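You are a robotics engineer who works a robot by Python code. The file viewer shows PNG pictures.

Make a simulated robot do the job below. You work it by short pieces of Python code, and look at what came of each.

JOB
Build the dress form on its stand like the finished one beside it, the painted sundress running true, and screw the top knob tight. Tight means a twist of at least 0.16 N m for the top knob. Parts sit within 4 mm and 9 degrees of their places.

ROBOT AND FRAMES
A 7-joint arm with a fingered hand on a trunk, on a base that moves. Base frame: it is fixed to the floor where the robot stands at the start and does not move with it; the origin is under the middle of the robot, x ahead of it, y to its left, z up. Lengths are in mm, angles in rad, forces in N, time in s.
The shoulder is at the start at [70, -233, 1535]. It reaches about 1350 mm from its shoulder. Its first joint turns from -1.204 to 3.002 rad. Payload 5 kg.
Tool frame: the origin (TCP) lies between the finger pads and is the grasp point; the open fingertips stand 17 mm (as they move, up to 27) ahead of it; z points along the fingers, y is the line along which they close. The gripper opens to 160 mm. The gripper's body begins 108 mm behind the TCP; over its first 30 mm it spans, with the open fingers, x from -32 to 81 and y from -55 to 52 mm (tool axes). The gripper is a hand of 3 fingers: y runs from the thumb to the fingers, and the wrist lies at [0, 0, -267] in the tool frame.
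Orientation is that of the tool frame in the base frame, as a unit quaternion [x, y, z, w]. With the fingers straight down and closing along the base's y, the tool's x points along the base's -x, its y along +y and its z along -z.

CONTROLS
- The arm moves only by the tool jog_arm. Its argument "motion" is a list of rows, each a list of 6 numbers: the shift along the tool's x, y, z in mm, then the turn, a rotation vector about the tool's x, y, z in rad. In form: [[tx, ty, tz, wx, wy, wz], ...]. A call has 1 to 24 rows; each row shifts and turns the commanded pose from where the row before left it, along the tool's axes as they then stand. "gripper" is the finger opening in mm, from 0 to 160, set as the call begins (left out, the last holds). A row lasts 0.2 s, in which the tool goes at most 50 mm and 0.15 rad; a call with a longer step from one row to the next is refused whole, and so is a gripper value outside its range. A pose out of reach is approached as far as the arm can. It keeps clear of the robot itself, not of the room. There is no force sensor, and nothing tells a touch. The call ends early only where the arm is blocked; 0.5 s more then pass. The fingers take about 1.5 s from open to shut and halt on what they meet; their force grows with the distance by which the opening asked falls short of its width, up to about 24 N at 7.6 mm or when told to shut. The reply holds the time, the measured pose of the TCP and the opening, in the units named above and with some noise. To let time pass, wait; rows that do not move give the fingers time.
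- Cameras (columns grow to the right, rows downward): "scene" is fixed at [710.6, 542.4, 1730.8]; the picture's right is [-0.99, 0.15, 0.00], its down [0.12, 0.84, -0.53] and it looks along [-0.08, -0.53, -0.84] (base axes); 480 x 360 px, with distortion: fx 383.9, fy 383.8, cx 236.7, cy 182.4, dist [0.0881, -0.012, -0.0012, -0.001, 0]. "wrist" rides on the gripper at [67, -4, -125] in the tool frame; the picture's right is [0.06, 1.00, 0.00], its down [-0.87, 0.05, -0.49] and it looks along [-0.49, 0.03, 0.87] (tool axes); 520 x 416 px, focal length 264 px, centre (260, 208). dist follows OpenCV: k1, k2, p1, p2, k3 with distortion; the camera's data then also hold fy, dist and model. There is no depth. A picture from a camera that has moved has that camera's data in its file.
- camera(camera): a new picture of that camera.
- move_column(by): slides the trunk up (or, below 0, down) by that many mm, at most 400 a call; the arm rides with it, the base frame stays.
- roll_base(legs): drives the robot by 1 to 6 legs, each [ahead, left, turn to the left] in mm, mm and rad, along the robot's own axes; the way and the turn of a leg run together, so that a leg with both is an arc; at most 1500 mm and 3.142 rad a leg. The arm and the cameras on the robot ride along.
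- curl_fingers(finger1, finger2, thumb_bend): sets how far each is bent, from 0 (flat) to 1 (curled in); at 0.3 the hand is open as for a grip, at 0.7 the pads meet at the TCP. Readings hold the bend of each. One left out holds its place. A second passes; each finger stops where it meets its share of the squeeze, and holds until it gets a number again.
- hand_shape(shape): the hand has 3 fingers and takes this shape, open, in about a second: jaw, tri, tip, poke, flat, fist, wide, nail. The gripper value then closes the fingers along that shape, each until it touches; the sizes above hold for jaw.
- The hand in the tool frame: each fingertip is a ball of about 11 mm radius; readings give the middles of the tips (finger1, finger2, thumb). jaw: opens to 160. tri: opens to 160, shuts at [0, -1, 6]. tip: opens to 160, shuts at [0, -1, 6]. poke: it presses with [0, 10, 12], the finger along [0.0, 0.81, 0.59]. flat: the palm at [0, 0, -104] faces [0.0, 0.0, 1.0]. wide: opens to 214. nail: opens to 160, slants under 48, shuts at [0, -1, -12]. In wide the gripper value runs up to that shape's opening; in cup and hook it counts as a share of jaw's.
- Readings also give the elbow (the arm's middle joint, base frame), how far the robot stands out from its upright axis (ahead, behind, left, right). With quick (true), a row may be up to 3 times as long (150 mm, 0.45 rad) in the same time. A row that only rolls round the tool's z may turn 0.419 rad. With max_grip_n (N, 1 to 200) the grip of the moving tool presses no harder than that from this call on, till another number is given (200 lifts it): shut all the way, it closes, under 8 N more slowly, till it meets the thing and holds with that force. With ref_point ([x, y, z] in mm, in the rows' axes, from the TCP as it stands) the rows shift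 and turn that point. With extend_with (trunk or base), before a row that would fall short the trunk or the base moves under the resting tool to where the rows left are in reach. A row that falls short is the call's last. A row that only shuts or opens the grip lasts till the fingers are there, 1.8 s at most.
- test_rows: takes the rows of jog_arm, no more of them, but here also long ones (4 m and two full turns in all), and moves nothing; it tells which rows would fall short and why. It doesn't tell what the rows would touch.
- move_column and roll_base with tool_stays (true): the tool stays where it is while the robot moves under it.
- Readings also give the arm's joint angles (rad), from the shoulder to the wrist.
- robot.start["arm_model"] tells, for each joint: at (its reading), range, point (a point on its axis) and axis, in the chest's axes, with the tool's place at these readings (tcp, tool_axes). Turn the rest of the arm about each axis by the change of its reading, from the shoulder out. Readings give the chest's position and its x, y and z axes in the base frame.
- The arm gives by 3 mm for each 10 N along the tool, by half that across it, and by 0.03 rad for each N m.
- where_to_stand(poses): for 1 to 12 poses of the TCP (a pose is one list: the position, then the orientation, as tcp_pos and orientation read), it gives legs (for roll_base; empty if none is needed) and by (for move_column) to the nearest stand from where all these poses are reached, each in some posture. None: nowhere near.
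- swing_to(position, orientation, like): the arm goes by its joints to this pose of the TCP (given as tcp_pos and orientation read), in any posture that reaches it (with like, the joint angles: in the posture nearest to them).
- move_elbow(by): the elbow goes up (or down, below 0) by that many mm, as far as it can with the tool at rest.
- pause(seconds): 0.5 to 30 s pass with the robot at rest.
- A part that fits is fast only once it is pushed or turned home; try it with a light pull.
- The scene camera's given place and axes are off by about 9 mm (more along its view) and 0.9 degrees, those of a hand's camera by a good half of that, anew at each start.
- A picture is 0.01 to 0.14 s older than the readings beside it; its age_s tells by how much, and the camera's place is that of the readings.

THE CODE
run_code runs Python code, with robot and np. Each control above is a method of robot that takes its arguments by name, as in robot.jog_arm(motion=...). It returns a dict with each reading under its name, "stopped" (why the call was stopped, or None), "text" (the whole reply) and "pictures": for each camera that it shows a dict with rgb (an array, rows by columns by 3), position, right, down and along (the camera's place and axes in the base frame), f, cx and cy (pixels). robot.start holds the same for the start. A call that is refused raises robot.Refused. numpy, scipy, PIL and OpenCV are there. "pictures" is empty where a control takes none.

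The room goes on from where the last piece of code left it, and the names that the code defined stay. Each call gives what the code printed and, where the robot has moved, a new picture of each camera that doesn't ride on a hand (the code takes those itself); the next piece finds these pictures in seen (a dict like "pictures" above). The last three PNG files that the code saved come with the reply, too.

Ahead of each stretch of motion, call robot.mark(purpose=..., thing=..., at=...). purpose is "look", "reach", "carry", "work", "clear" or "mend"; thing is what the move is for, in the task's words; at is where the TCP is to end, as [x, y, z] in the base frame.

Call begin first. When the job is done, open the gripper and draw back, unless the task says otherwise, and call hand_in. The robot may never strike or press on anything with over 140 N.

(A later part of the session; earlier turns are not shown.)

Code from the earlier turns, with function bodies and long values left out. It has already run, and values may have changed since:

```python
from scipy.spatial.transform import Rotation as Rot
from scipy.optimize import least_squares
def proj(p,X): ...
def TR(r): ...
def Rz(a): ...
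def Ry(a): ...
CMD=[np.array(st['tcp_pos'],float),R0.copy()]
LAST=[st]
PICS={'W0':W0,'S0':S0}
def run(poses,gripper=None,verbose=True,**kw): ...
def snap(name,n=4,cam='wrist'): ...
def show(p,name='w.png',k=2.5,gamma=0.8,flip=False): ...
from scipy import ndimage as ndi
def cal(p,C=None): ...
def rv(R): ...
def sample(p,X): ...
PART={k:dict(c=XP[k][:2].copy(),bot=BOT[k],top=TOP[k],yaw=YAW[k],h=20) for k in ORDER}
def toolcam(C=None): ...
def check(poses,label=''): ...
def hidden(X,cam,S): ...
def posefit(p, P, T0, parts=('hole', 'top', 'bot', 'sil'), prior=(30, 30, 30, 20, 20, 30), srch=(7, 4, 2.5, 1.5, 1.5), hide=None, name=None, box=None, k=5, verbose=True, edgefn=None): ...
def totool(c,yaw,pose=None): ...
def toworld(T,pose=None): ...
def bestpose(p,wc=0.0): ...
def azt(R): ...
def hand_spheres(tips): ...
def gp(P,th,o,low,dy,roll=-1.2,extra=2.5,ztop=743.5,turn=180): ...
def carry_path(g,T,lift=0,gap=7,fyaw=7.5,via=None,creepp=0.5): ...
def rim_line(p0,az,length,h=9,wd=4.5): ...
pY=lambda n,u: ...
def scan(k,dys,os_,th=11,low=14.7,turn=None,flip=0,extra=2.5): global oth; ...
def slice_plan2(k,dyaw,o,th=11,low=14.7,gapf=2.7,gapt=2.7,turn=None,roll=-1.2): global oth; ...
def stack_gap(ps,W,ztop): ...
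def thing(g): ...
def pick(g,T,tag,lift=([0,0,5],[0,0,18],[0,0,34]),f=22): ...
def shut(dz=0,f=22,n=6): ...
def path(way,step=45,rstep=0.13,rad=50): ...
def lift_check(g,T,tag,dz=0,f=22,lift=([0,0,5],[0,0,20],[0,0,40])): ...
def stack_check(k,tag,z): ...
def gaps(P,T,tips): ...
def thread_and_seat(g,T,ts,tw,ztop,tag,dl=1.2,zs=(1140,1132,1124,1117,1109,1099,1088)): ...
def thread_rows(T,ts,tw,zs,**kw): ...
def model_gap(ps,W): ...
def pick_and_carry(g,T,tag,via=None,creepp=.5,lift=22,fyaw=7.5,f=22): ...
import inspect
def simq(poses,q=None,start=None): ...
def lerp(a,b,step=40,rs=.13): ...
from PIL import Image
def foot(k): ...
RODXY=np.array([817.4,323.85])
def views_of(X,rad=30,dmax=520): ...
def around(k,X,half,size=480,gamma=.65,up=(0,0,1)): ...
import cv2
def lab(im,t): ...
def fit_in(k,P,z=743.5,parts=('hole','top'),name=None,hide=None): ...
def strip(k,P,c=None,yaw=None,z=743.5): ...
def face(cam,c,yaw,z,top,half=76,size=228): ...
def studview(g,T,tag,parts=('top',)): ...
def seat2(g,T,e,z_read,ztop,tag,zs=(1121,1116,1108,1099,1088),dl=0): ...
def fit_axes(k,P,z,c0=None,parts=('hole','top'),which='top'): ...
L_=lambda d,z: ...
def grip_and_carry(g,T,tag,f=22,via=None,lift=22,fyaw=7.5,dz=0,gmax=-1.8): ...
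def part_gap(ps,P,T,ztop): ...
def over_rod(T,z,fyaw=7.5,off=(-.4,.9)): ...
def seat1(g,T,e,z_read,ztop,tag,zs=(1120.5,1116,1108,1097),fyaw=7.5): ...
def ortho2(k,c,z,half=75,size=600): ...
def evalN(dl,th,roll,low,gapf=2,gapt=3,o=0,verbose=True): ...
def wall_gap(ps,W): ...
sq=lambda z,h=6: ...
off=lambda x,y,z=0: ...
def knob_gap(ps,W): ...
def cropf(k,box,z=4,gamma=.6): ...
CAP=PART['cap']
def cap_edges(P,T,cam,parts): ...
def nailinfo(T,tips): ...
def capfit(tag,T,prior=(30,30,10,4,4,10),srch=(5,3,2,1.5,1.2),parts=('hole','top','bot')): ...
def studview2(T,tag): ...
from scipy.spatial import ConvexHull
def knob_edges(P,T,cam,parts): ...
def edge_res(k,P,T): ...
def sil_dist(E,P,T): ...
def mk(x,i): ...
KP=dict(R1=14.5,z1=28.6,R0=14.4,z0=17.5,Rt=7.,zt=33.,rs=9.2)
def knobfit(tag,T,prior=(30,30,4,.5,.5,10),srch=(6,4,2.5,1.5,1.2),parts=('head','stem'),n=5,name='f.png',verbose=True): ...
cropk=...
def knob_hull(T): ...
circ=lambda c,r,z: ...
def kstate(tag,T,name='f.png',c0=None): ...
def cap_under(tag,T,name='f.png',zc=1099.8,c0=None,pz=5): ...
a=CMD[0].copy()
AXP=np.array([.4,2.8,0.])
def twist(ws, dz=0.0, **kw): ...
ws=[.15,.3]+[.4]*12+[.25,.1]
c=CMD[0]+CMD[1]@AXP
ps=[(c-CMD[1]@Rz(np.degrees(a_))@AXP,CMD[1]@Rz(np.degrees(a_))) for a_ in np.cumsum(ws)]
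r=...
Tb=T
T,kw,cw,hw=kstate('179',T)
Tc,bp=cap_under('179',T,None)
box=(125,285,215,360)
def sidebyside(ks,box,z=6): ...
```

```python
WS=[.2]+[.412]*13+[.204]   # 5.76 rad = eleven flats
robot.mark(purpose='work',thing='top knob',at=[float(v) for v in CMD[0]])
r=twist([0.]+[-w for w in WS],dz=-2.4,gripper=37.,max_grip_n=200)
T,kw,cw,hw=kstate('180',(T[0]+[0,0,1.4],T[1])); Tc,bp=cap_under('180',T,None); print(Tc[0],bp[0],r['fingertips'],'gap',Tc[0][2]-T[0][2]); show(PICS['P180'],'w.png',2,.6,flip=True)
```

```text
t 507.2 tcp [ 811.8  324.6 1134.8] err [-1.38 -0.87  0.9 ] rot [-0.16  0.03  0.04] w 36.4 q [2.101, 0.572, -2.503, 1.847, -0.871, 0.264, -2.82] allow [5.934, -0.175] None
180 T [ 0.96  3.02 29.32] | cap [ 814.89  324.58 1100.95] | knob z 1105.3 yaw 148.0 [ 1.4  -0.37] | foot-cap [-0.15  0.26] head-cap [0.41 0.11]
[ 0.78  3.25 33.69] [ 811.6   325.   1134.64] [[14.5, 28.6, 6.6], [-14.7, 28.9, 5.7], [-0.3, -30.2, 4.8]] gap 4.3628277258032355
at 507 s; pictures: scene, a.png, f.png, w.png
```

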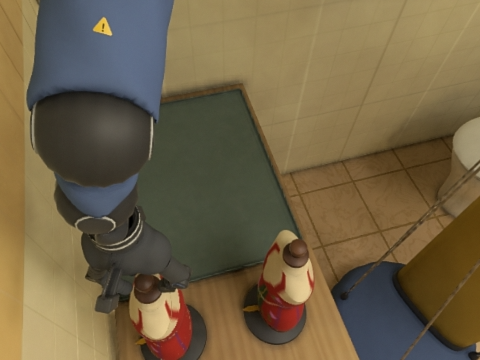

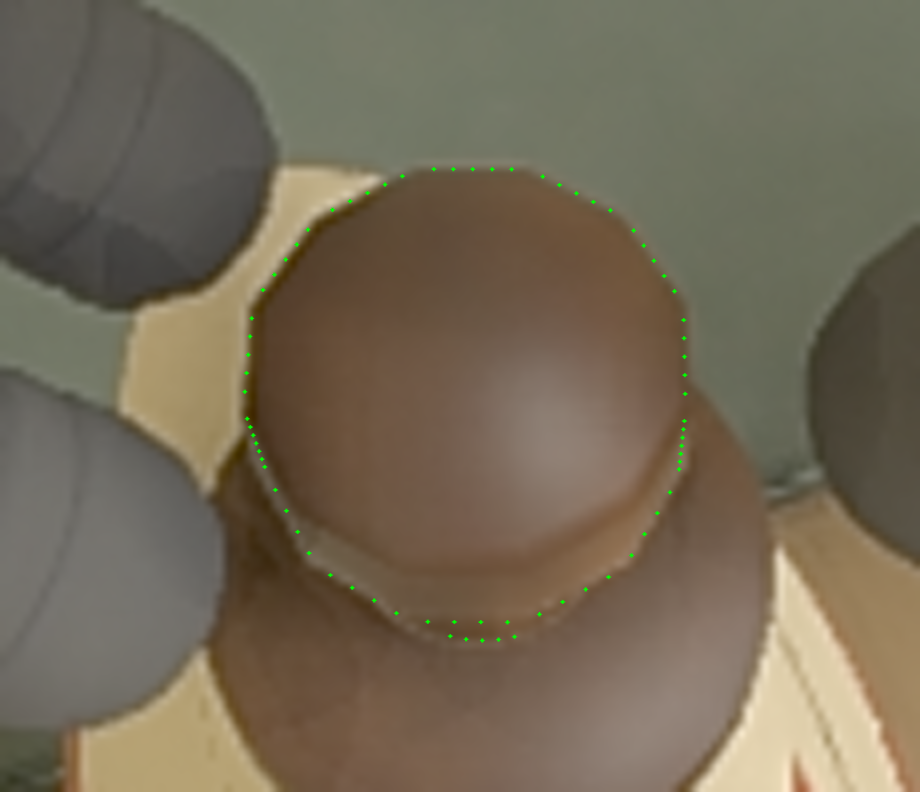

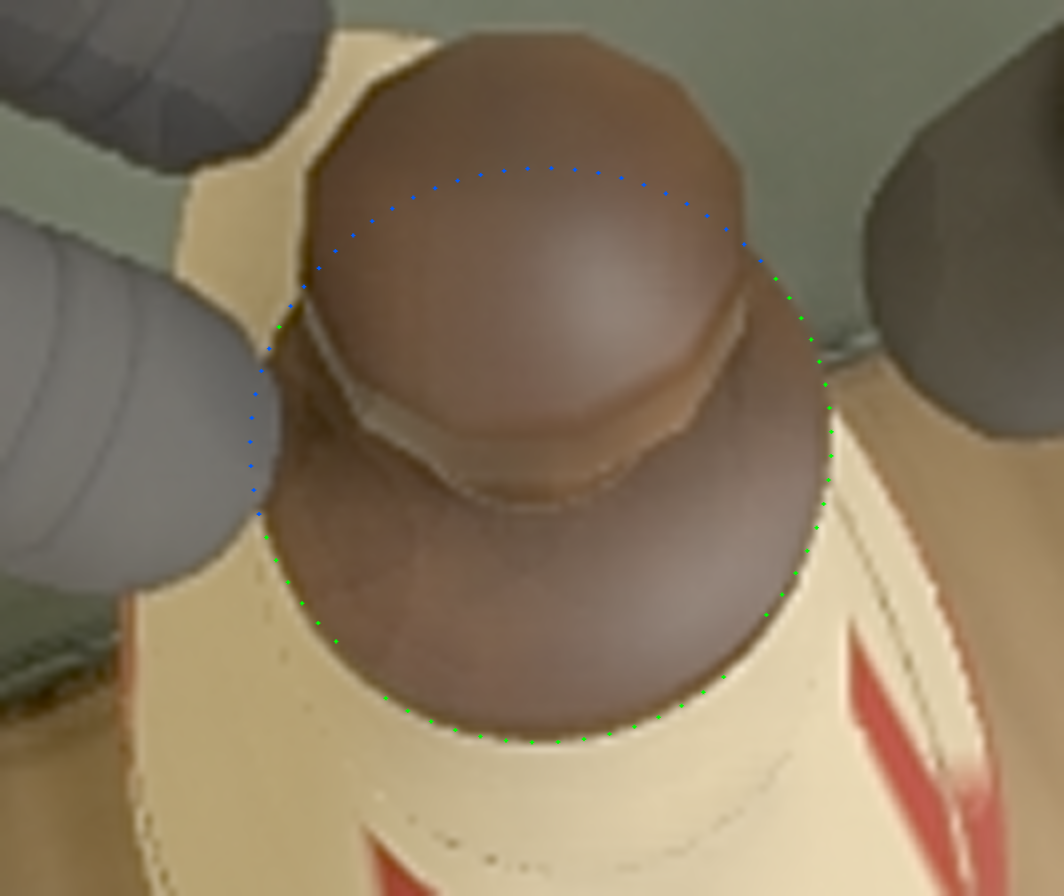

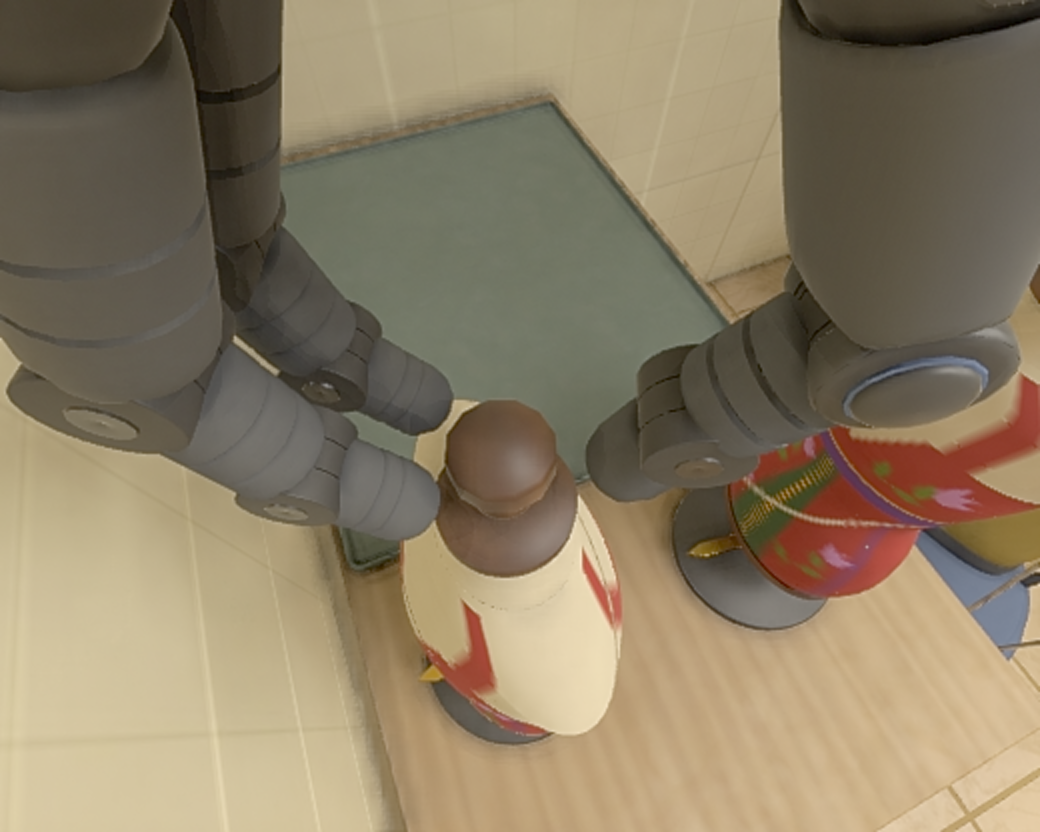

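```python
def rolls(tot,step=.41):
    n=int(np.ceil((abs(tot)-.4)/step)); return [np.sign(tot)*w for w in [.2]+[(abs(tot)-.4)/n]*n+[.2]]
def twist(ws,dz=0.,sh=(0,0),**kw):
    # sh: a small shift (tool x, y) in the first row
    rows=[[0.,0.,float(dz*w/sum(ws)) if dz else 0.,0.,0.,float(w)] for w in ws]; rows[0][0]=float(sh[0]); rows[0][1]=float(sh[1])
    r=robot.jog_arm(motion=rows,ref_point=[float(v) for v in AXP],**kw); LAST[0]=r
    c=CMD[0]+CMD[1]@(AXP+[*sh,dz]); CMD[1]=CMD[1]@Rz(np.degrees(sum(ws))); CMD[0]=c-CMD[1]@AXP
    t,R=TR(r); print('t',r['time_s'],'tcp',t,'err',t-CMD[0],'rot',np.degrees(rv(R@CMD[1].T)),'w',r['width'],'q',r['joint angles'],'allow',r["joints allow a turn about the tool's z of"],r['stopped'])
    if r['stopped']: print(r['text']); raise RuntimeError('stopped')
    return r
def kyaw(T): return np.degrees(np.arctan2(T[1][1,0],T[1][0,0]))
def kopen(tag,T):
    p=snap('P'+tag,6); T=posefit(p,KP,T,parts=('head','stem'),prior=(3,3,3,.4,.4,15),edgefn=knob_edges,srch=(3,2,1.2,1.),verbose=False,name='a.png'); Tc,bp=cap_under(tag,T,'f.png')
    print(tag,'T',T[0],'yaw in hand %.1f'%kyaw(T),'cap',Tc[0],'gap %.2f'%(Tc[0][2]-T[0][2]),'cap world',toworld(Tc,bp)[0],'tips',p['read']['fingertips']); return T,Tc
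print(kyaw(T))
robot.mark(purpose='work',thing='top knob',at=[float(v) for v in CMD[0]])
r=twist([0.]*4+rolls(5.5),dz=1.5,sh=(.4,.3),gripper=0.,max_grip_n=10); T1,_=kopen('181',(T[0]-[.4,.3,.6],T[1]))
if abs(kyaw(T1)-kyaw(T))<6 and r['stopped'] is None:
    r=twist([0.]+rolls(-5.236),dz=-.3,gripper=37.,max_grip_n=200); T,Tc=kopen('182',T1)
```

```text
-77.80558546299386
t 512.5 tcp [ 815.1  322.7 1133.1] err [ 1.1  -0.93  0.7 ] rot [-0.35  0.09 -0.55] w 18.3 q [1.785, 0.761, -1.967, 1.799, -1.306, 0.089, 2.552] allow [0.524, -5.585] None
181 T [ 0.55  2.29 28.88] yaw in hand -82.2 cap [ 0.22  2.72 32.09] gap 3.22 cap world [ 816.65  323.77 1100.62] tips [[15.2, 19.6, 5.4], [-15.5, 20.5, 6.6], [-0.1, -20.9, 5.5]]
t 517.2 tcp [ 814.9  326.7 1132.3] err [ 1.06  0.25 -0.4 ] rot [-0.11  0.2  -0.02] w 36.1 q [2.093, 0.574, -2.496, 1.84, -0.874, 0.264, -2.56] allow [5.76, -0.349] None
182 T [ 0.19  4.22 27.88] yaw in hand -81.8 cap [-0.41  2.79 31.54] gap 3.66 cap world [ 816.59  324.91 1101.58] tips [[14.3, 28.9, 6.2], [-14.5, 29.1, 6.9], [-0.2, -29.3, 4.3]]
at 517 s; pictures: scene, a.png, f.png
```

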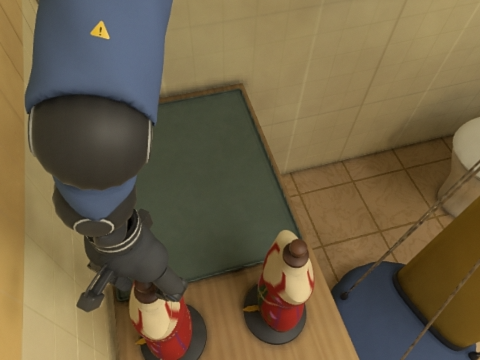

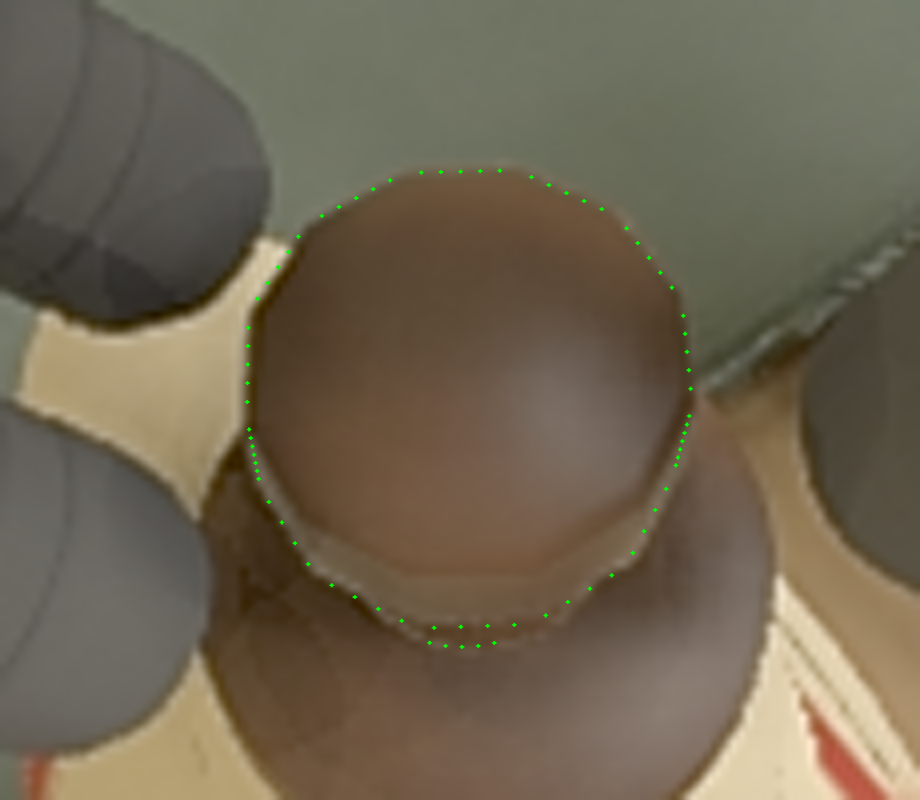

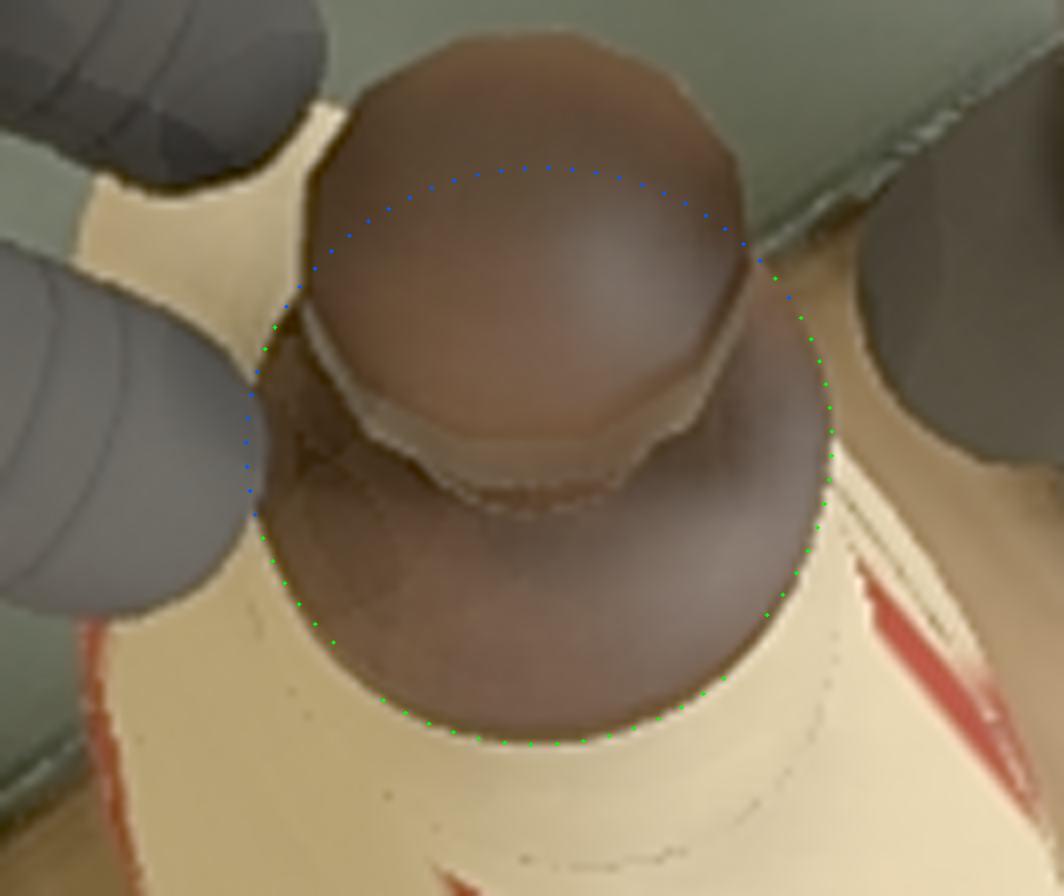

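```python
def head(T): return T[0]+T[1][:,2]*23
def cycle(tag,T,Tc,fw=5.3,f=10):
    h=(head(T)[:2]+Tc[0][:2])/2; sh=np.clip(h-AXP[:2],-1,1)*.7; print('head',head(T),'sh',sh)
    robot.mark(purpose='work',thing='top knob',at=[float(v) for v in CMD[0]])
    r=twist([0.]*4+rolls(fw),dz=1.3,sh=sh,gripper=0.,max_grip_n=f); T1,Tc1=kopen(tag+'a',(T[0]-[*sh,.4],T[1])); slip=kyaw(T1)-kyaw(T); print('slip',slip)
    if abs(slip)>7: return T1,Tc1,False
    e=(kyaw(T1)+76+15)%30-15; back_=-5.236+np.radians(e)
    r=twist([0.]+rolls(back_),dz=float(np.clip(T1[0][2]-28.6,-1.5,1.5))-.3,gripper=37.,max_grip_n=200); T2,Tc2=kopen(tag+'b',(np.r_[T1[0][:2],28.6],Rz(-e)@T1[1])); return T2,Tc2,True
T,Tc,ok=cycle('183',T,Tc,5.33)
```

```text
head [0.12 3.28 4.9 ] sh [-0.38  0.17]
t 522.5 tcp [ 814.   322.9 1130.7] err [ 0.22 -0.55 -0.7 ] rot [-0.28  0.2  -0.28] w 18.5 q [1.792, 0.761, -1.979, 1.798, -1.295, 0.098, 2.637] allow [0.349, -5.76] None
183a T [ 1.22  2.64 27.38] yaw in hand -84.7 cap [ 0.77  3.01 29.67] gap 2.29 cap world [ 816.85  324.44 1101.04] tips [[15.0, 20.6, 5.7], [-15.0, 19.4, 5.1], [0.4, -20.7, 5.0]]
slip -2.861772109296112
t 527.3 tcp [ 813.8  326.3 1131.9] err [ 0.11  0.4  -1.02] rot [-0.26 -0.01  0.07] w 36.4 q [2.091, 0.574, -2.496, 1.84, -0.878, 0.26, -2.62] allow [5.76, -0.349] None
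183b T [ 0.25  2.96 27.89] yaw in hand -75.6 cap [-0.32  2.03 31.61] gap 3.72 cap world [ 815.55  324.84 1100.26] tips [[15.0, 28.7, 6.8], [-15.2, 29.5, 5.5], [1.0, -30.9, 4.9]]
at 527 s; pictures: scene, a.png, f.png
```

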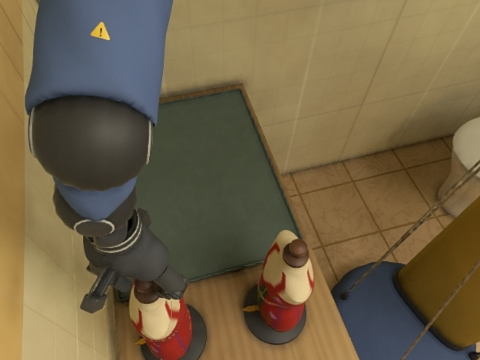

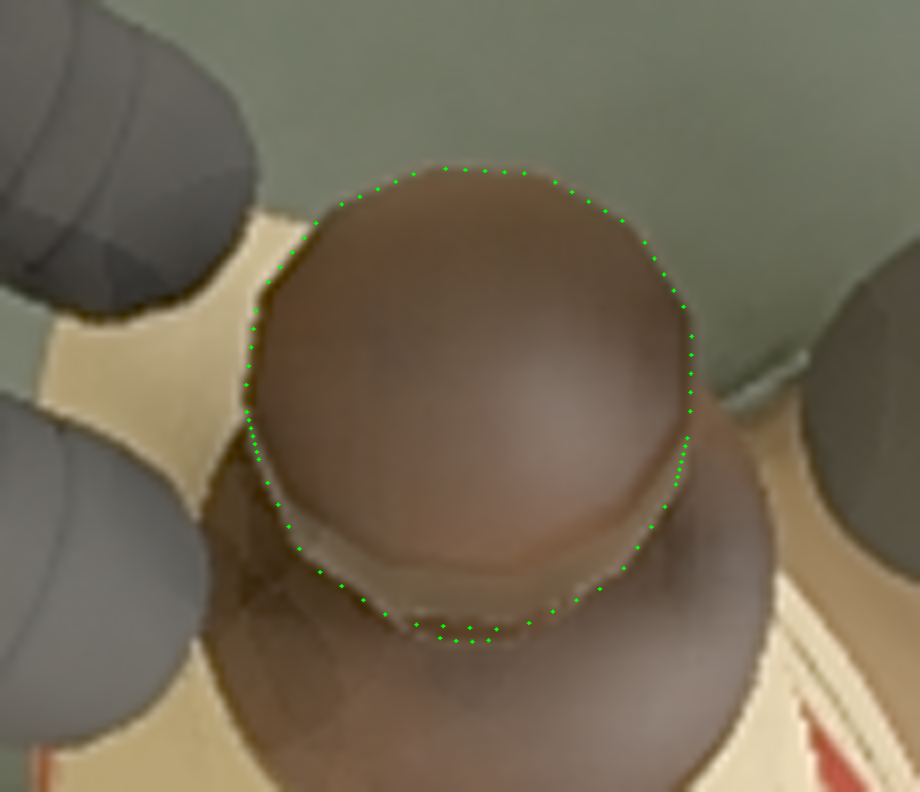

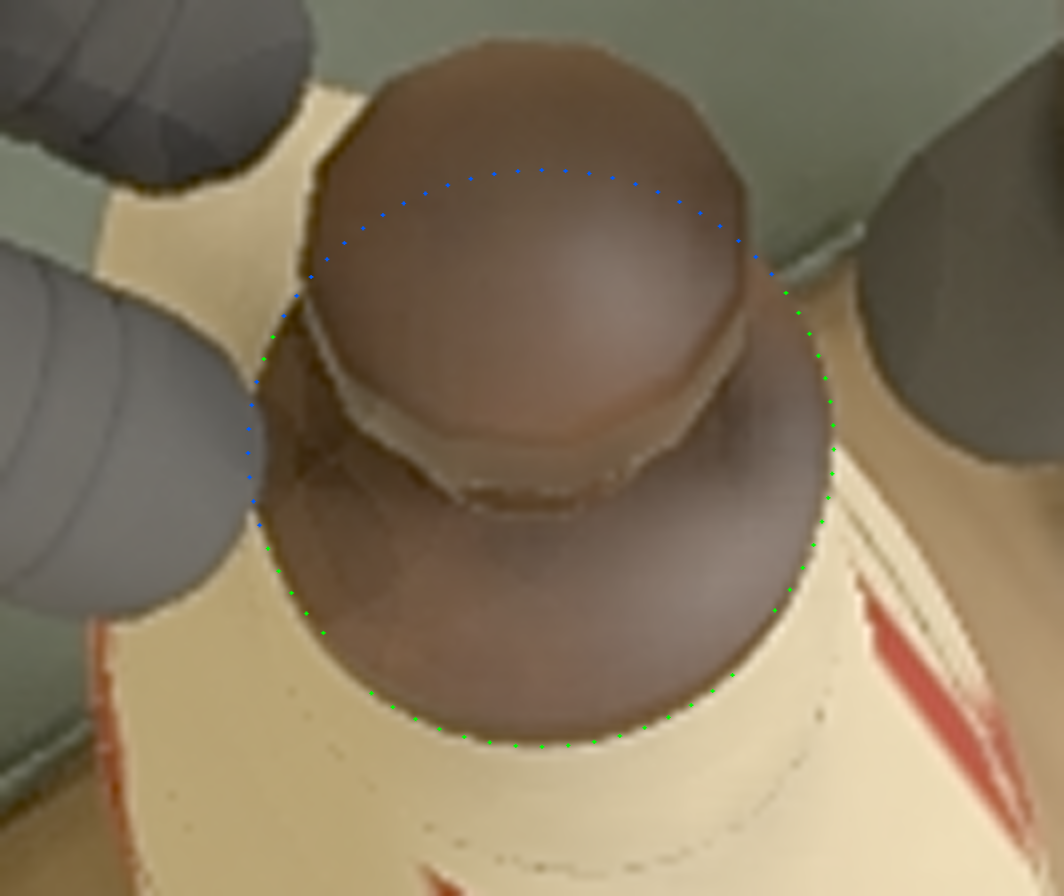

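```python
def find_edges(p,X,Tn,sr,S,hide=None):
    cam=toolcam(); img=np.sqrt(np.clip(p['rgb'],0,255)*255); uv=proj(cam,X); d=proj(cam,X+Tn*.2)-uv; d/=np.linalg.norm(d,axis=1,keepdims=True); n=np.c_[-d[:,1],d[:,0]]
    rr=np.arange(-sr-1,sr+1.01,.1); Q=uv[:,None]+rr[None,:,None]*n[:,None]
    C=np.mean([np.stack([ndi.map_coordinates(img[...,i],[Q[...,1]+o*d[:,1:],Q[...,0]+o*d[:,:1]],order=1) for i in range(3)],-1) for o in(-.7,0,.7)],0)
    g_=np.linalg.norm(ndi.gaussian_filter1d(C,5,axis=1,order=1),axis=-1)*10; g_[:,:10]=0; g_[:,-10:]=0; j=g_.argmax(1); gm=g_.max(1); w=np.clip(g_-.7*gm[:,None],0,None)*(np.abs(rr[None]-rr[j][:,None])<1.1)
    off=(w*rr).sum(1)/(w.sum(1)+1e-9); return uv+off[:,None]*n,n,(gm>9)&~hidden(X,cam,S)
def joint(tag,yaw,g0=3.,zprior=None):
    p=PICS['P'+tag]; bp=bestpose(p); up=bp[1].T@[0,0,1.]; S=hand_spheres(p['read']['fingertips']); cam=toolcam()
    Rb=Rot.align_vectors([up],[[0,0,-1.]])[0].as_matrix(); x=np.array([.3,2.8,bp[0][2]-1100.5,g0,yaw]); zr=x[2]
    def poses(x):
        R=Rb@Rz(x[4])@np.diag([1,-1,-1.]); return (x[:3]+up*x[3],R),(x[:3].copy(),R)
    for sr in(3,2,1.2,1.2):
        Tk,Tc=poses(x); Mk,Tnk,_=knob_edges(KP,Tk,cam,('head',)); Mc,Tnc,_=cap_edges(CAP,Tc,cam,('top','bot'))
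        uvc=proj(cam,Mc@Tc[1].T+Tc[0]); Hc=ConvexHull(uvc); H=knob_hull(Tk); on=((uvc@Hc.equations[:,:2].T+Hc.equations[:,2]).max(1)>-.1)&((uvc@H.equations[:,:2].T+H.equations[:,2]).max(1)>2); Mc,Tnc=Mc[on],Tnc[on]
        uvk=proj(cam,Mk@Tk[1].T+Tk[0]); on=(uvk@Hc.equations[:,:2].T+Hc.equations[:,2]).max(1)>1; Mk,Tnk=Mk[on],Tnk[on]
        Ek,nk,ok1=find_edges(p,Mk@Tk[1].T+Tk[0],Tnk@Tk[1].T,sr,S); Ec,nc,ok2=find_edges(p,Mc@Tc[1].T+Tc[0],Tnc@Tc[1].T,sr,S)
        def f(z):
            Tk,Tc=poses(z); return np.r_[((proj(cam,Mk@Tk[1].T+Tk[0])-Ek)*nk).sum(1)[ok1]/.3,((proj(cam,Mc@Tc[1].T+Tc[0])-Ec)*nc).sum(1)[ok2]/.3,(z[2]-zr)/.3]
        x=least_squares(f,x,loss='soft_l1').x
    print(tag,'axis',x[:2].round(2),'zcap %.2f (read %.2f) gap %.2f yaw %.1f'%(x[2],zr,x[3],x[4]),ok1.sum(),ok2.sum()); return x
for tag,yw in(('173',-76),('174',-76),('175',-76),('176',-76),('177',-76),('179',-78),('180',-78),('181',-82),('182',-82),('183a',-85),('183b',-76)):
    joint(tag,yw,{'173':17,'174':13,'175':9}.get(tag,4))
```

```text
173 axis [0.79 3.04] zcap 43.26 (read 45.07) gap 15.26 yaw -76.8 31 27
174 axis [0.11 3.24] zcap 39.49 (read 40.97) gap 10.46 yaw -76.6 32 25
175 axis [1.05 3.04] zcap 36.76 (read 37.08) gap 9.24 yaw -77.2 34 25
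176 axis [0.53 3.2 ] zcap 32.74 (read 33.33) gap 4.32 yaw -76.2 29 23
177 axis [0.41 3.25] zcap 32.34 (read 32.86) gap 4.26 yaw -76.8 31 23
179 axis [0.35 3.03] zcap 31.62 (read 31.89) gap 4.12 yaw -78.6 31 22
180 axis [1.02 3.49] zcap 32.82 (read 34.14) gap 3.51 yaw -79.0 33 33
181 axis [0.25 2.79] zcap 32.08 (read 32.22) gap 3.19 yaw -81.9 28 21
182 axis [-0.2   3.06] zcap 30.76 (read 32.62) gap 2.34 yaw -82.5 33 34
183a axis [0.68 3.04] zcap 30.11 (read 30.22) gap 2.11 yaw -85.2 27 21
183b axis [-0.14  2.3 ] zcap 31.08 (read 31.37) gap 1.91 yaw -74.7 32 35
at 527 s; pictures: none, as the robot has not moved
```

```python
T,Tc,ok=cycle('184',T,Tc,5.33); print(ok)
for k in('184a','184b'):
    if 'P'+k in PICS: joint(k,kyaw(T) if k=='184b' else -79,1.5)
```

```text
head [0.69 2.47 4.9 ] sh [-0.15 -0.38]
t 532.5 tcp [ 814.2  322.4 1131.5] err [ 0.74 -0.98 -0.12] rot [-0.38  0.25 -0.36] w 18.3 q [1.782, 0.761, -1.974, 1.798, -1.295, 0.089, 2.581] allow [0.349, -5.585] None
184a T [ 1.39  3.53 28.28] yaw in hand -77.1 cap [ 0.72  3.04 30.91] gap 2.64 cap world [ 816.67  324.15 1100.49] tips [[15.4, 21.0, 6.2], [-15.0, 19.7, 6.0], [0.0, -19.7, 4.8]]
slip -1.4815978060262722
t 537.4 tcp [ 814.3  327.9 1131.8] err [ 0.92  1.74 -0.44] rot [-0.16  0.31 -0.28] w 37.3 q [2.093, 0.572, -2.501, 1.838, -0.871, 0.264, -2.539] allow [5.585, -0.349] None
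184b T [ 0.01  4.18 29.13] yaw in hand -76.6 cap [-0.4   3.17 31.1 ] gap 1.96 cap world [ 816.18  324.94 1100.2 ] tips [[15.0, 29.3, 6.1], [-14.3, 29.5, 6.9], [0.3, -30.8, 4.7]]
True
184a axis [0.8  3.15] zcap 30.78 (read 30.92) gap 1.37 yaw -77.4 27 22
184b axis [-0.17  3.47] zcap 30.37 (read 30.80) gap 0.68 yaw -76.5 32 34
at 537 s; pictures: scene, a.png, f.png
```

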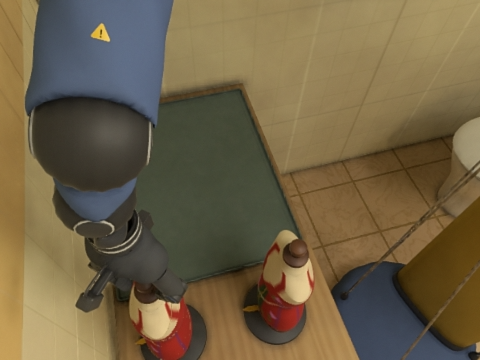

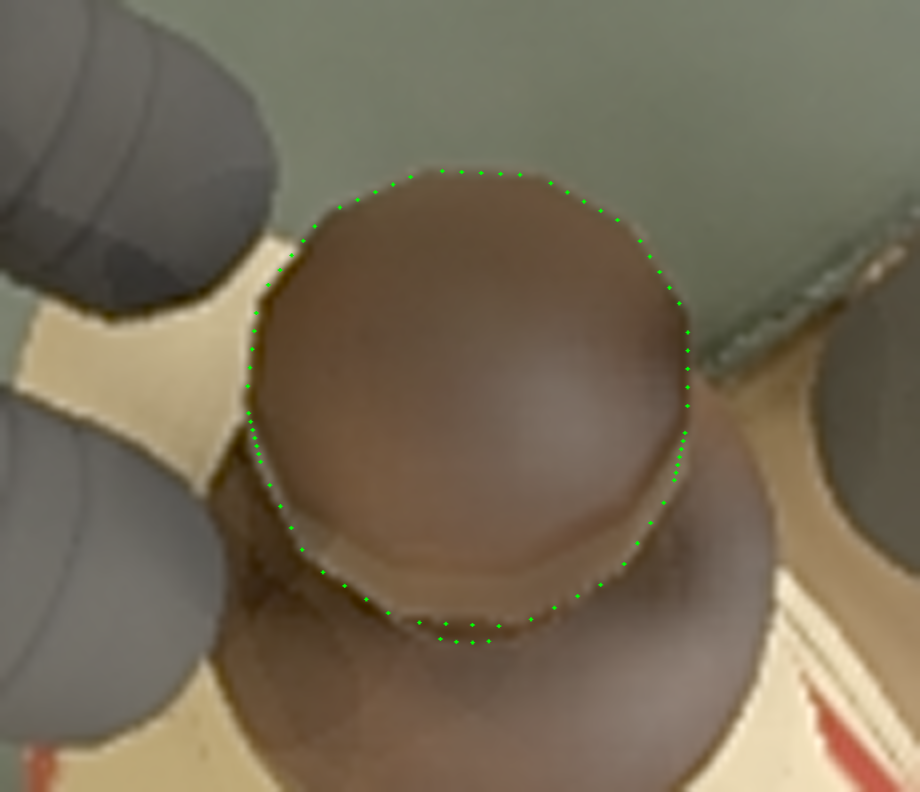

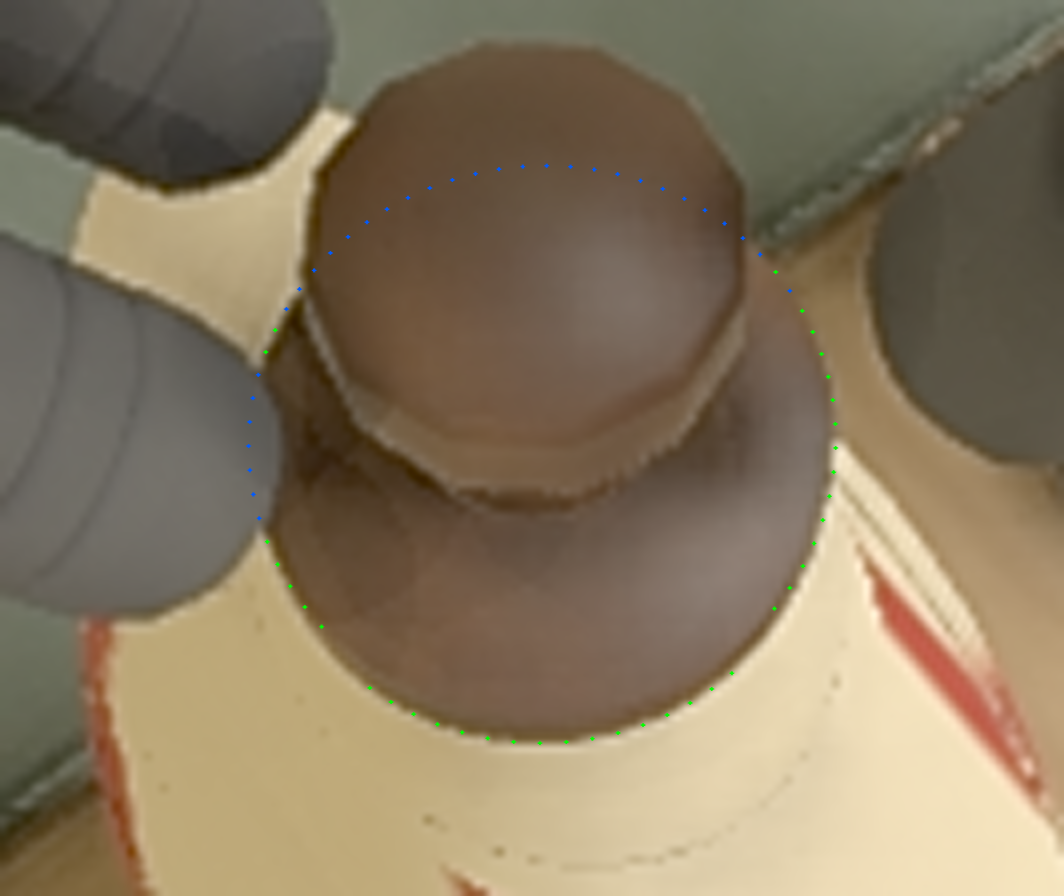

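```python
def kyaw_fit(tag,x0):
    # yaw of the flats in the hand, tried from several starts
    p=PICS['P'+tag]; S=hand_spheres(p['read']['fingertips']); cam=toolcam(); best=None
    for y0 in(-76,-84,-91,-68):
        Tq=posefit(p,KP,(x0,Rz(y0)@np.diag([1,-1,-1.])),parts=('head',),prior=(3,3,2,.3,.3,15),edgefn=knob_edges,srch=(2,1.2,1.),verbose=False)
        M_,Tn,_=knob_edges(KP,Tq,cam,('head',)); X=M_@Tq[1].T+Tq[0]; E,n,ok=find_edges(p,X,Tn@Tq[1].T,1.5,S); res=np.abs(((proj(cam,X)-E)*n).sum(1))[ok]; sc_=np.mean(np.minimum(res,.6))
        if best is None or sc_<best[0]: best=(sc_,Tq)
    return best[1],best[0]
def stand_move(k0,k1,box=(130,322,212,360)):
    a=np.float32(PICS[k0]['rgb'][box[1]:box[3],box[0]:box[2]]); b=np.float32(PICS[k1]['rgb'][box[1]:box[3],box[0]:box[2]]); b*=a.mean((0,1))/b.mean((0,1))
    # pointer tip region
    def tip(im):
        yel=np.clip(im[...,0]+im[...,1]-3.2*im[...,2]-120,0,None)*(im[...,1]>.6*im[...,0]); yel[:,18:]=0; yy,xx=np.mgrid[:im.shape[0],:im.shape[1]]; return np.array([(yel*xx).sum(),(yel*yy).sum()])/yel.sum()
    return (tip(b)-tip(a)).round(2),round(float(np.abs(a-b).mean()),2)
snap('S185',4,'scene'); print(stand_move('S178','S185'))
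h=(head(T)[:2]+Tc[0][:2])/2; sh=np.clip(h-AXP[:2],-1,1)*.7; y_prev=kyaw(T); seated=False
robot.mark(purpose='work',thing='top knob',at=[float(v) for v in CMD[0]])
for i in range(4):
    ws=[.25,.405,.405,.25]
    r=twist([0.]*4+ws,dz=.35,sh=sh,gripper=0.,max_grip_n=10) if i==0 else twist(ws,dz=.25)
    tag='185'+'abcd'[i]; snap('P'+tag,5); snap('S'+tag,3,'scene'); T,sc_=kyaw_fit(tag,np.array([.5,2.9,28.5])); d=(kyaw(T)-y_prev+15)%30-15; y_prev=kyaw(T)
    print(tag,'yaw %.1f slip %.1f fit %.2f'%(kyaw(T),d,sc_),T[0],r['fingertips'],'stand',stand_move('S185','S'+tag))
    if abs(d)>4 or np.abs(stand_move('S185','S'+tag)[0]).max()>1: seated=True; break
joint(tag,kyaw(T),.5); Image.fromarray(cropk('P'+tag)).save('a.png'); print(seated)
```

```text
(array([-0.01,  0.01]), 0.68)
t 540.1 tcp [ 817.1  327.7 1132.4] err [0.47 0.66 0.51] rot [-0.07  0.25 -0.53] w 20.5 q [1.895, 0.712, -2.154, 1.801, -1.164, 0.157, -1.33] allow [4.363, -1.745] None
185a yaw -77.1 slip -0.5 fit 0.24 [ 1.21  2.61 29.18] [[14.7, 20.8, 5.7], [-15.1, 18.6, 5.8], [0.1, -21.0, 3.8]] stand (array([ 0.07, -0.04]), 0.62)
t 541.5 tcp [ 818.6  325.2 1131.4] err [-0.23  0.81 -0.24] rot [-0.22  0.42 -0.24] w 19.5 q [1.813, 0.747, -2.021, 1.785, -1.26, 0.112, -0.056] allow [3.142, -2.967] None
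185b yaw -77.0 slip 0.1 fit 0.17 [ 1.11  2.2  29.34] [[14.6, 19.6, 5.4], [-15.1, 18.6, 5.8], [-0.6, -20.8, 4.8]] stand (array([ 0.07, -0.03]), 0.64)
t 542.8 tcp [ 814.9  320.3 1130.5] err [-1.93 -1.28 -0.89] rot [-0.24  0.1  -0.37] w 19.0 q [1.827, 0.75, -2.042, 1.799, -1.248, 0.113, 1.26] allow [1.745, -4.363] None
185c yaw -76.3 slip 0.7 fit 0.49 [ 3.41  2.36 19.94] [[15.2, 15.6, 5.6], [-15.4, 23.0, 7.2], [-0.3, -20.7, 4.6]] stand (array([ 0.04, -0.01]), 1.34)
t 544.1 tcp [ 813.3  325.3 1131.1] err [-0.3   2.51 -0.04] rot [ 0.19  0.29 -0.13] w 20.2 q [1.803, 0.757, -2.002, 1.799, -1.271, 0.105, 2.567] allow [0.349, -5.585] None
185d yaw -81.9 slip -5.6 fit 0.46 [ 3.45  2.47 19.88] [[15.2, 15.6, 5.6], [-15.4, 23.0, 7.2], [0.5, -20.0, 3.3]] stand (array([-0.19, -0.03]), 2.99)
185d axis [-3.53  3.33] zcap 30.54 (read 30.63) gap 1.25 yaw -92.6 29 21
True
at 544 s; pictures: scene, a.png
```

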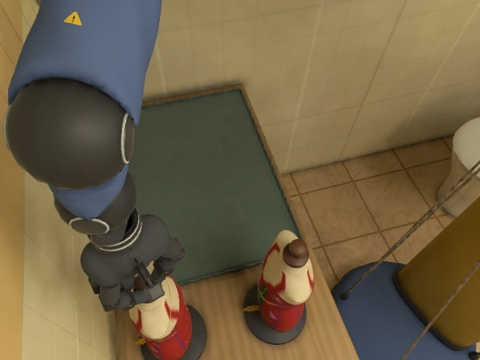

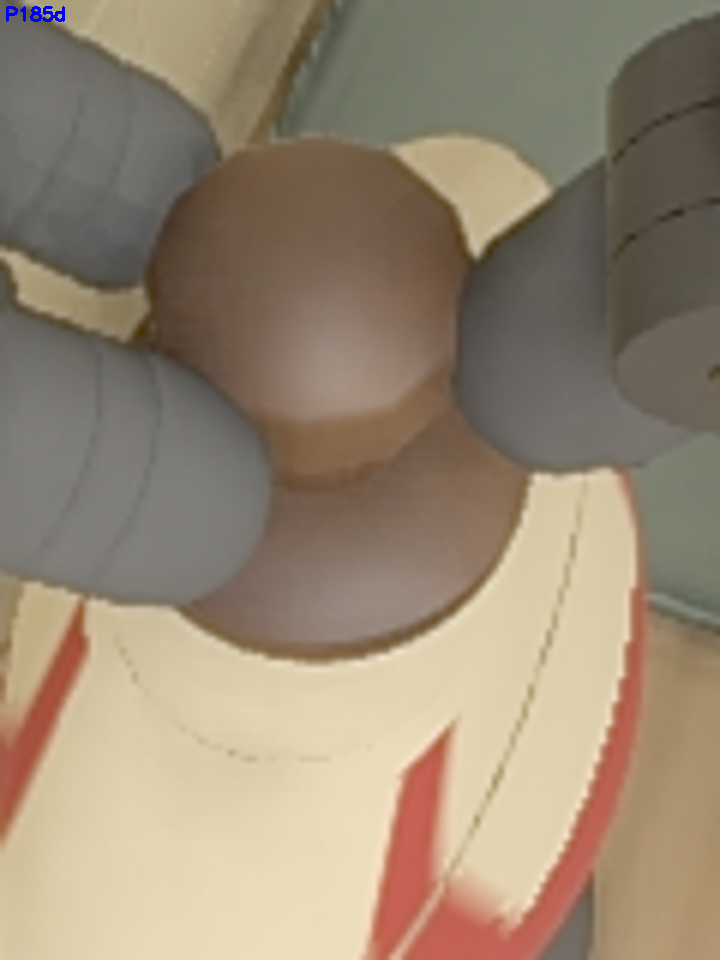

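```python
sidebyside(('S185','S185c','S185d'),(125,285,213,360),6).save('s.png')
Image.fromarray(np.hstack([cropf('P185'+k,(205,175,315,300),4,.55) for k in 'bcd'])).save('a.png')
for k,y in(('185a',-77),('185b',-77)): joint(k,y,.8)
def joint2(tag,ax,g0=.5):
    out=[]
    for y in(-76,-86,-96):
        out.append(joint_(tag,y,g0,ax))
import re
src=inspect.getsource(joint).replace('def joint(tag,yaw,g0=3.,zprior=None):','def joint(tag,yaw,g0=3.,ax=(.3,2.8)):').replace('x=np.array([.3,2.8,','x=np.array([ax[0],ax[1],'); exec(src)
for k in('185c','185d'):
    for y in(-76,-86,-96): x=joint(k,y,.5,(-3.5,3.2))
    bp=bestpose(PICS['P'+k]); print(bp[0]+bp[1]@x[:3])
```

```text
185a axis [0.49 2.53] zcap 30.86 (read 31.34) gap 0.54 yaw -77.7 26 22
185b axis [0.01 2.37] zcap 31.16 (read 31.12) gap 0.20 yaw -77.9 26 22
185c axis [-3.19  3.28] zcap 30.22 (read 30.23) gap 0.87 yaw -81.9 30 21
185c axis [-3.19  3.28] zcap 30.22 (read 30.23) gap 0.87 yaw -81.9 30 21
185c axis [-3.16  3.25] zcap 30.18 (read 30.23) gap 0.88 yaw -82.0 30 19
[ 817.5   324.12 1100.53]
185d axis [-3.52  3.32] zcap 30.49 (read 30.63) gap 1.30 yaw -72.6 30 20
185d axis [-3.5   3.32] zcap 30.41 (read 30.63) gap 1.04 yaw -92.7 28 20
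185d axis [-3.52  3.33] zcap 30.43 (read 30.63) gap 1.13 yaw -93.2 30 19
[ 818.19  323.83 1100.68]
at 544 s; pictures: s.png, a.png
```

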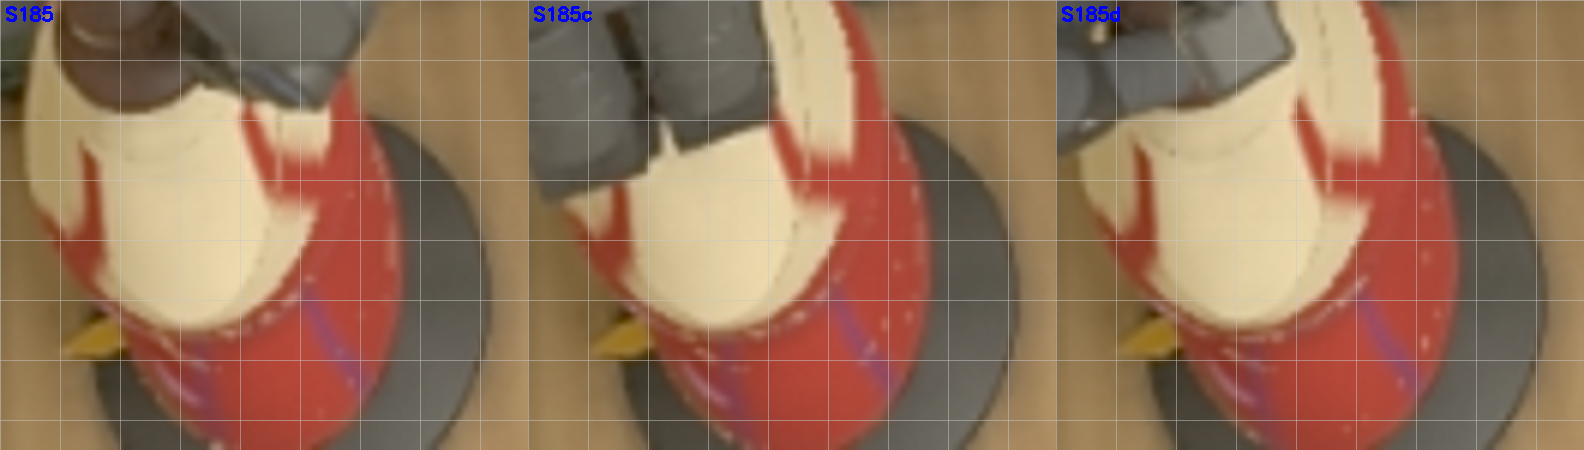

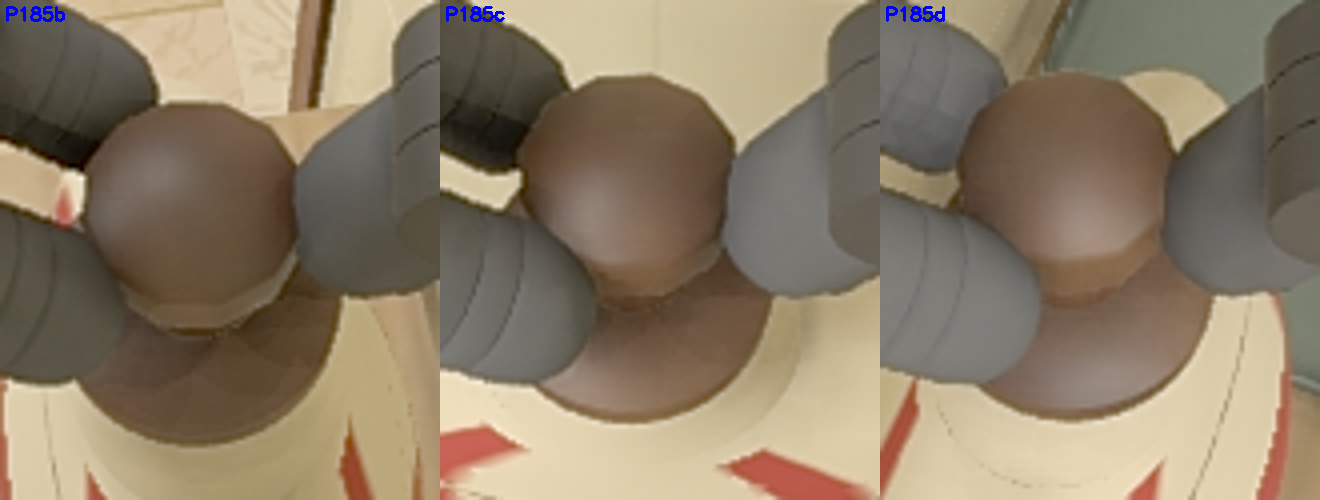

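```python
robot.mark(purpose='work',thing='top knob',at=[float(v) for v in CMD[0]])
r=twist([0.,0.]+rolls(-np.radians(150-15)),dz=-.3,gripper=37.,max_grip_n=200)
snap('P186',6); snap('S186',4,'scene')
def jbest(tag,ax=(.3,2.8)):
    import io,contextlib
    p=PICS['P'+tag]; S=hand_spheres(p['read']['fingertips']); cam=toolcam(); bp=bestpose(p); up=bp[1].T@[0,0,1.]; Rb=Rot.align_vectors([up],[[0,0,-1.]])[0].as_matrix(); best=None
    for y in(-76,-83,-91,-68):
        with contextlib.redirect_stdout(io.StringIO()): x=joint(tag,y,.6,ax)
        Tk=(x[:3]+up*x[3],Rb@Rz(x[4])@np.diag([1,-1,-1.])); M_,Tn,_=knob_edges(KP,Tk,cam,('head',)); X=M_@Tk[1].T+Tk[0]; E,n,ok=find_edges(p,X,Tn@Tk[1].T,1.5,S); res=((proj(cam,X)-E)*n).sum(1)[ok]; sc_=np.mean(np.minimum(np.abs(res),.6))
        if best is None or sc_<best[0]: best=(sc_,x,Tk)
    sc_,x,Tk=best; wy=toworld(Tk,bp)[1]
    print(tag,'axis',x[:2].round(2),'zcap %.1f gap %.2f yaw in hand %.1f world yaw mod30 %.1f fit %.2f'%(x[2],x[3],x[4],wy%30,sc_),'cap world',(bp[0]+bp[1]@x[:3]).round(1),'hand az %.1f'%azt(bp[1]@Ry(-3))[0]); 
    M_=knob_edges(KP,Tk,cam,('head','stem'))[0]; uv=np.array([519,415])-proj(cam,M_@Tk[1].T+Tk[0]); box=(205,175,315,300); im=cropf('P'+tag,box,7,.55)
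    for u in uv: cv2.circle(im,tuple(np.round(((u-box[:2]+.5)*7-.5)*16).astype(int)),20,(0,255,0),-1,cv2.LINE_AA,4)
    Image.fromarray(im).save('a.png'); return x,wy
for k in('185b','185c','185d'): jbest(k,(-3.3,3.2) if k!='185b' else (.3,2.8))
x,wy=jbest('186'); print(stand_move('S185','S186'),r['fingertips'])
```

```text
t 547.6 tcp [ 817.5  324.1 1130.7] err [-1.26  0.46 -0.74] rot [-0.38  0.15  0.17] w 37.6 q [1.909, 0.709, -2.175, 1.803, -1.154, 0.159, 0.234] allow [2.793, -3.316] None
185b axis [0.01 2.37] zcap 31.2 gap 0.20 yaw in hand -77.9 world yaw mod30 11.6 fit 0.30 cap world [ 816.5  325.7 1100.5] hand az 83.8
185c axis [-3.19  3.28] zcap 30.2 gap 0.87 yaw in hand -81.9 world yaw mod30 0.6 fit 0.27 cap world [ 817.5  324.2 1100.5] hand az 8.7
185d axis [-3.51  3.32] zcap 30.4 gap 1.07 yaw in hand -92.6 world yaw mod30 26.3 fit 0.19 cap world [ 818.2  323.8 1100.7] hand az -66.3
186 axis [-1.43  1.99] zcap 30.2 gap 0.46 yaw in hand -76.8 world yaw mod30 25.7 fit 0.38 cap world [ 817.1  325.6 1100.3] hand az 68.9
(array([-0.08,  0.  ]), 2.32) [[14.8, 29.1, 5.8], [-14.9, 28.9, 6.8], [0.1, -31.2, 4.1]]
at 548 s; pictures: scene, a.png
```

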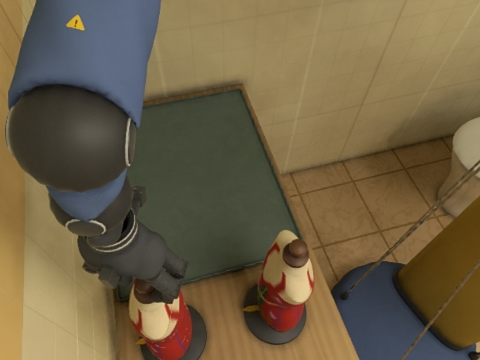

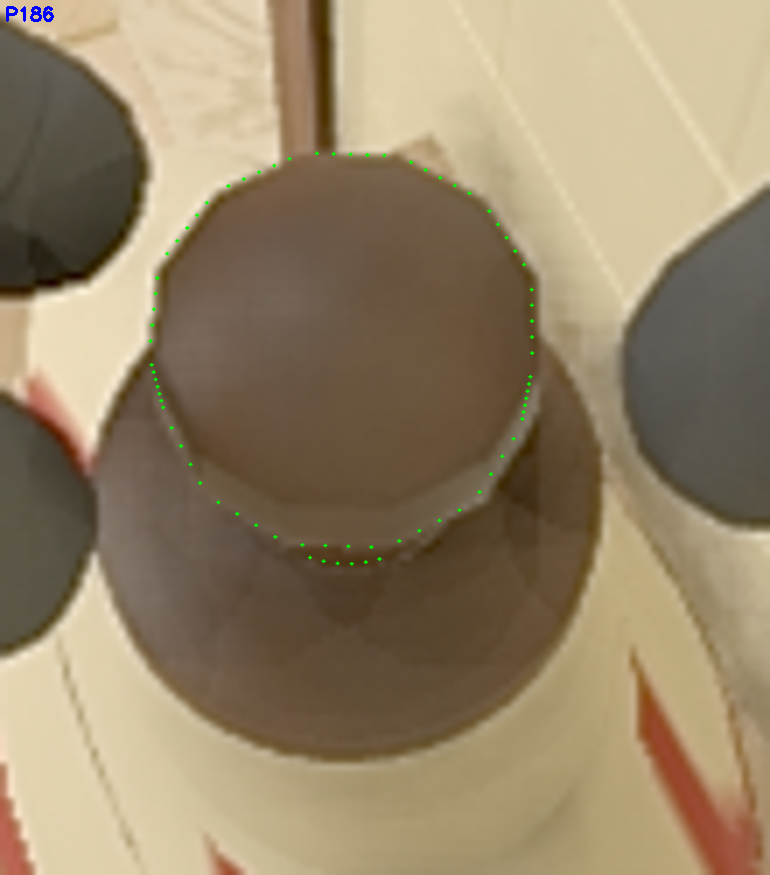

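```python
sidebyside(('S185','S186'),(125,285,213,360),8).save('s.png')
def foot_fit(k):
    p=cal(PICS[k]); th=np.radians(np.arange(132,238,2.)); pts=[]
    for a in th:
        u=np.array([np.cos(a),np.sin(a),0]); rr=np.arange(74,88,.1); v=sample(p,np.r_[RODXY,724.]+rr[:,None]*u); v=v[:,0]-v[:,2]; d=ndi.gaussian_filter1d(v,10,order=1); w=np.clip(d-.6*d.max(),0,None); pts.append((w*rr).sum()/w.sum())
    return th,np.array(pts)
def foot_shift(k0,k1):
    th,a=foot_fit(k0); _,b=foot_fit(k1); return least_squares(lambda z:np.c_[np.cos(th),np.sin(th)]@z-(b-a),[0,0],loss='soft_l1',f_scale=.2).x.round(2)
print(foot_shift('S131','S185'),foot_shift('S185','S186'))
def form_yaw(tag):
    # yaw of the shoulder slice outline in the wrist picture
    p=PICS['P'+tag]; bp=bestpose(p); Tq=posefit(p,PART['C'],totool([*RODXY+[-.5,.8],1048.],7.5,bp),parts=('top',),prior=(3,3,.5,.1,.1,10),srch=(4,2,1.5,1.2),verbose=False,name='f.png'); return toworld(Tq,bp)[:2]
print(form_yaw('184b'),form_yaw('186'))
```

```text
[-0.06  0.05] [0.29 0.29]
(array([ 817.11,  324.79, 1046.26]), np.float64(8.166672918860257)) (array([ 816.77,  324.87, 1041.39]), np.float64(9.17188438518592))
at 548 s; pictures: s.png, f.png
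```

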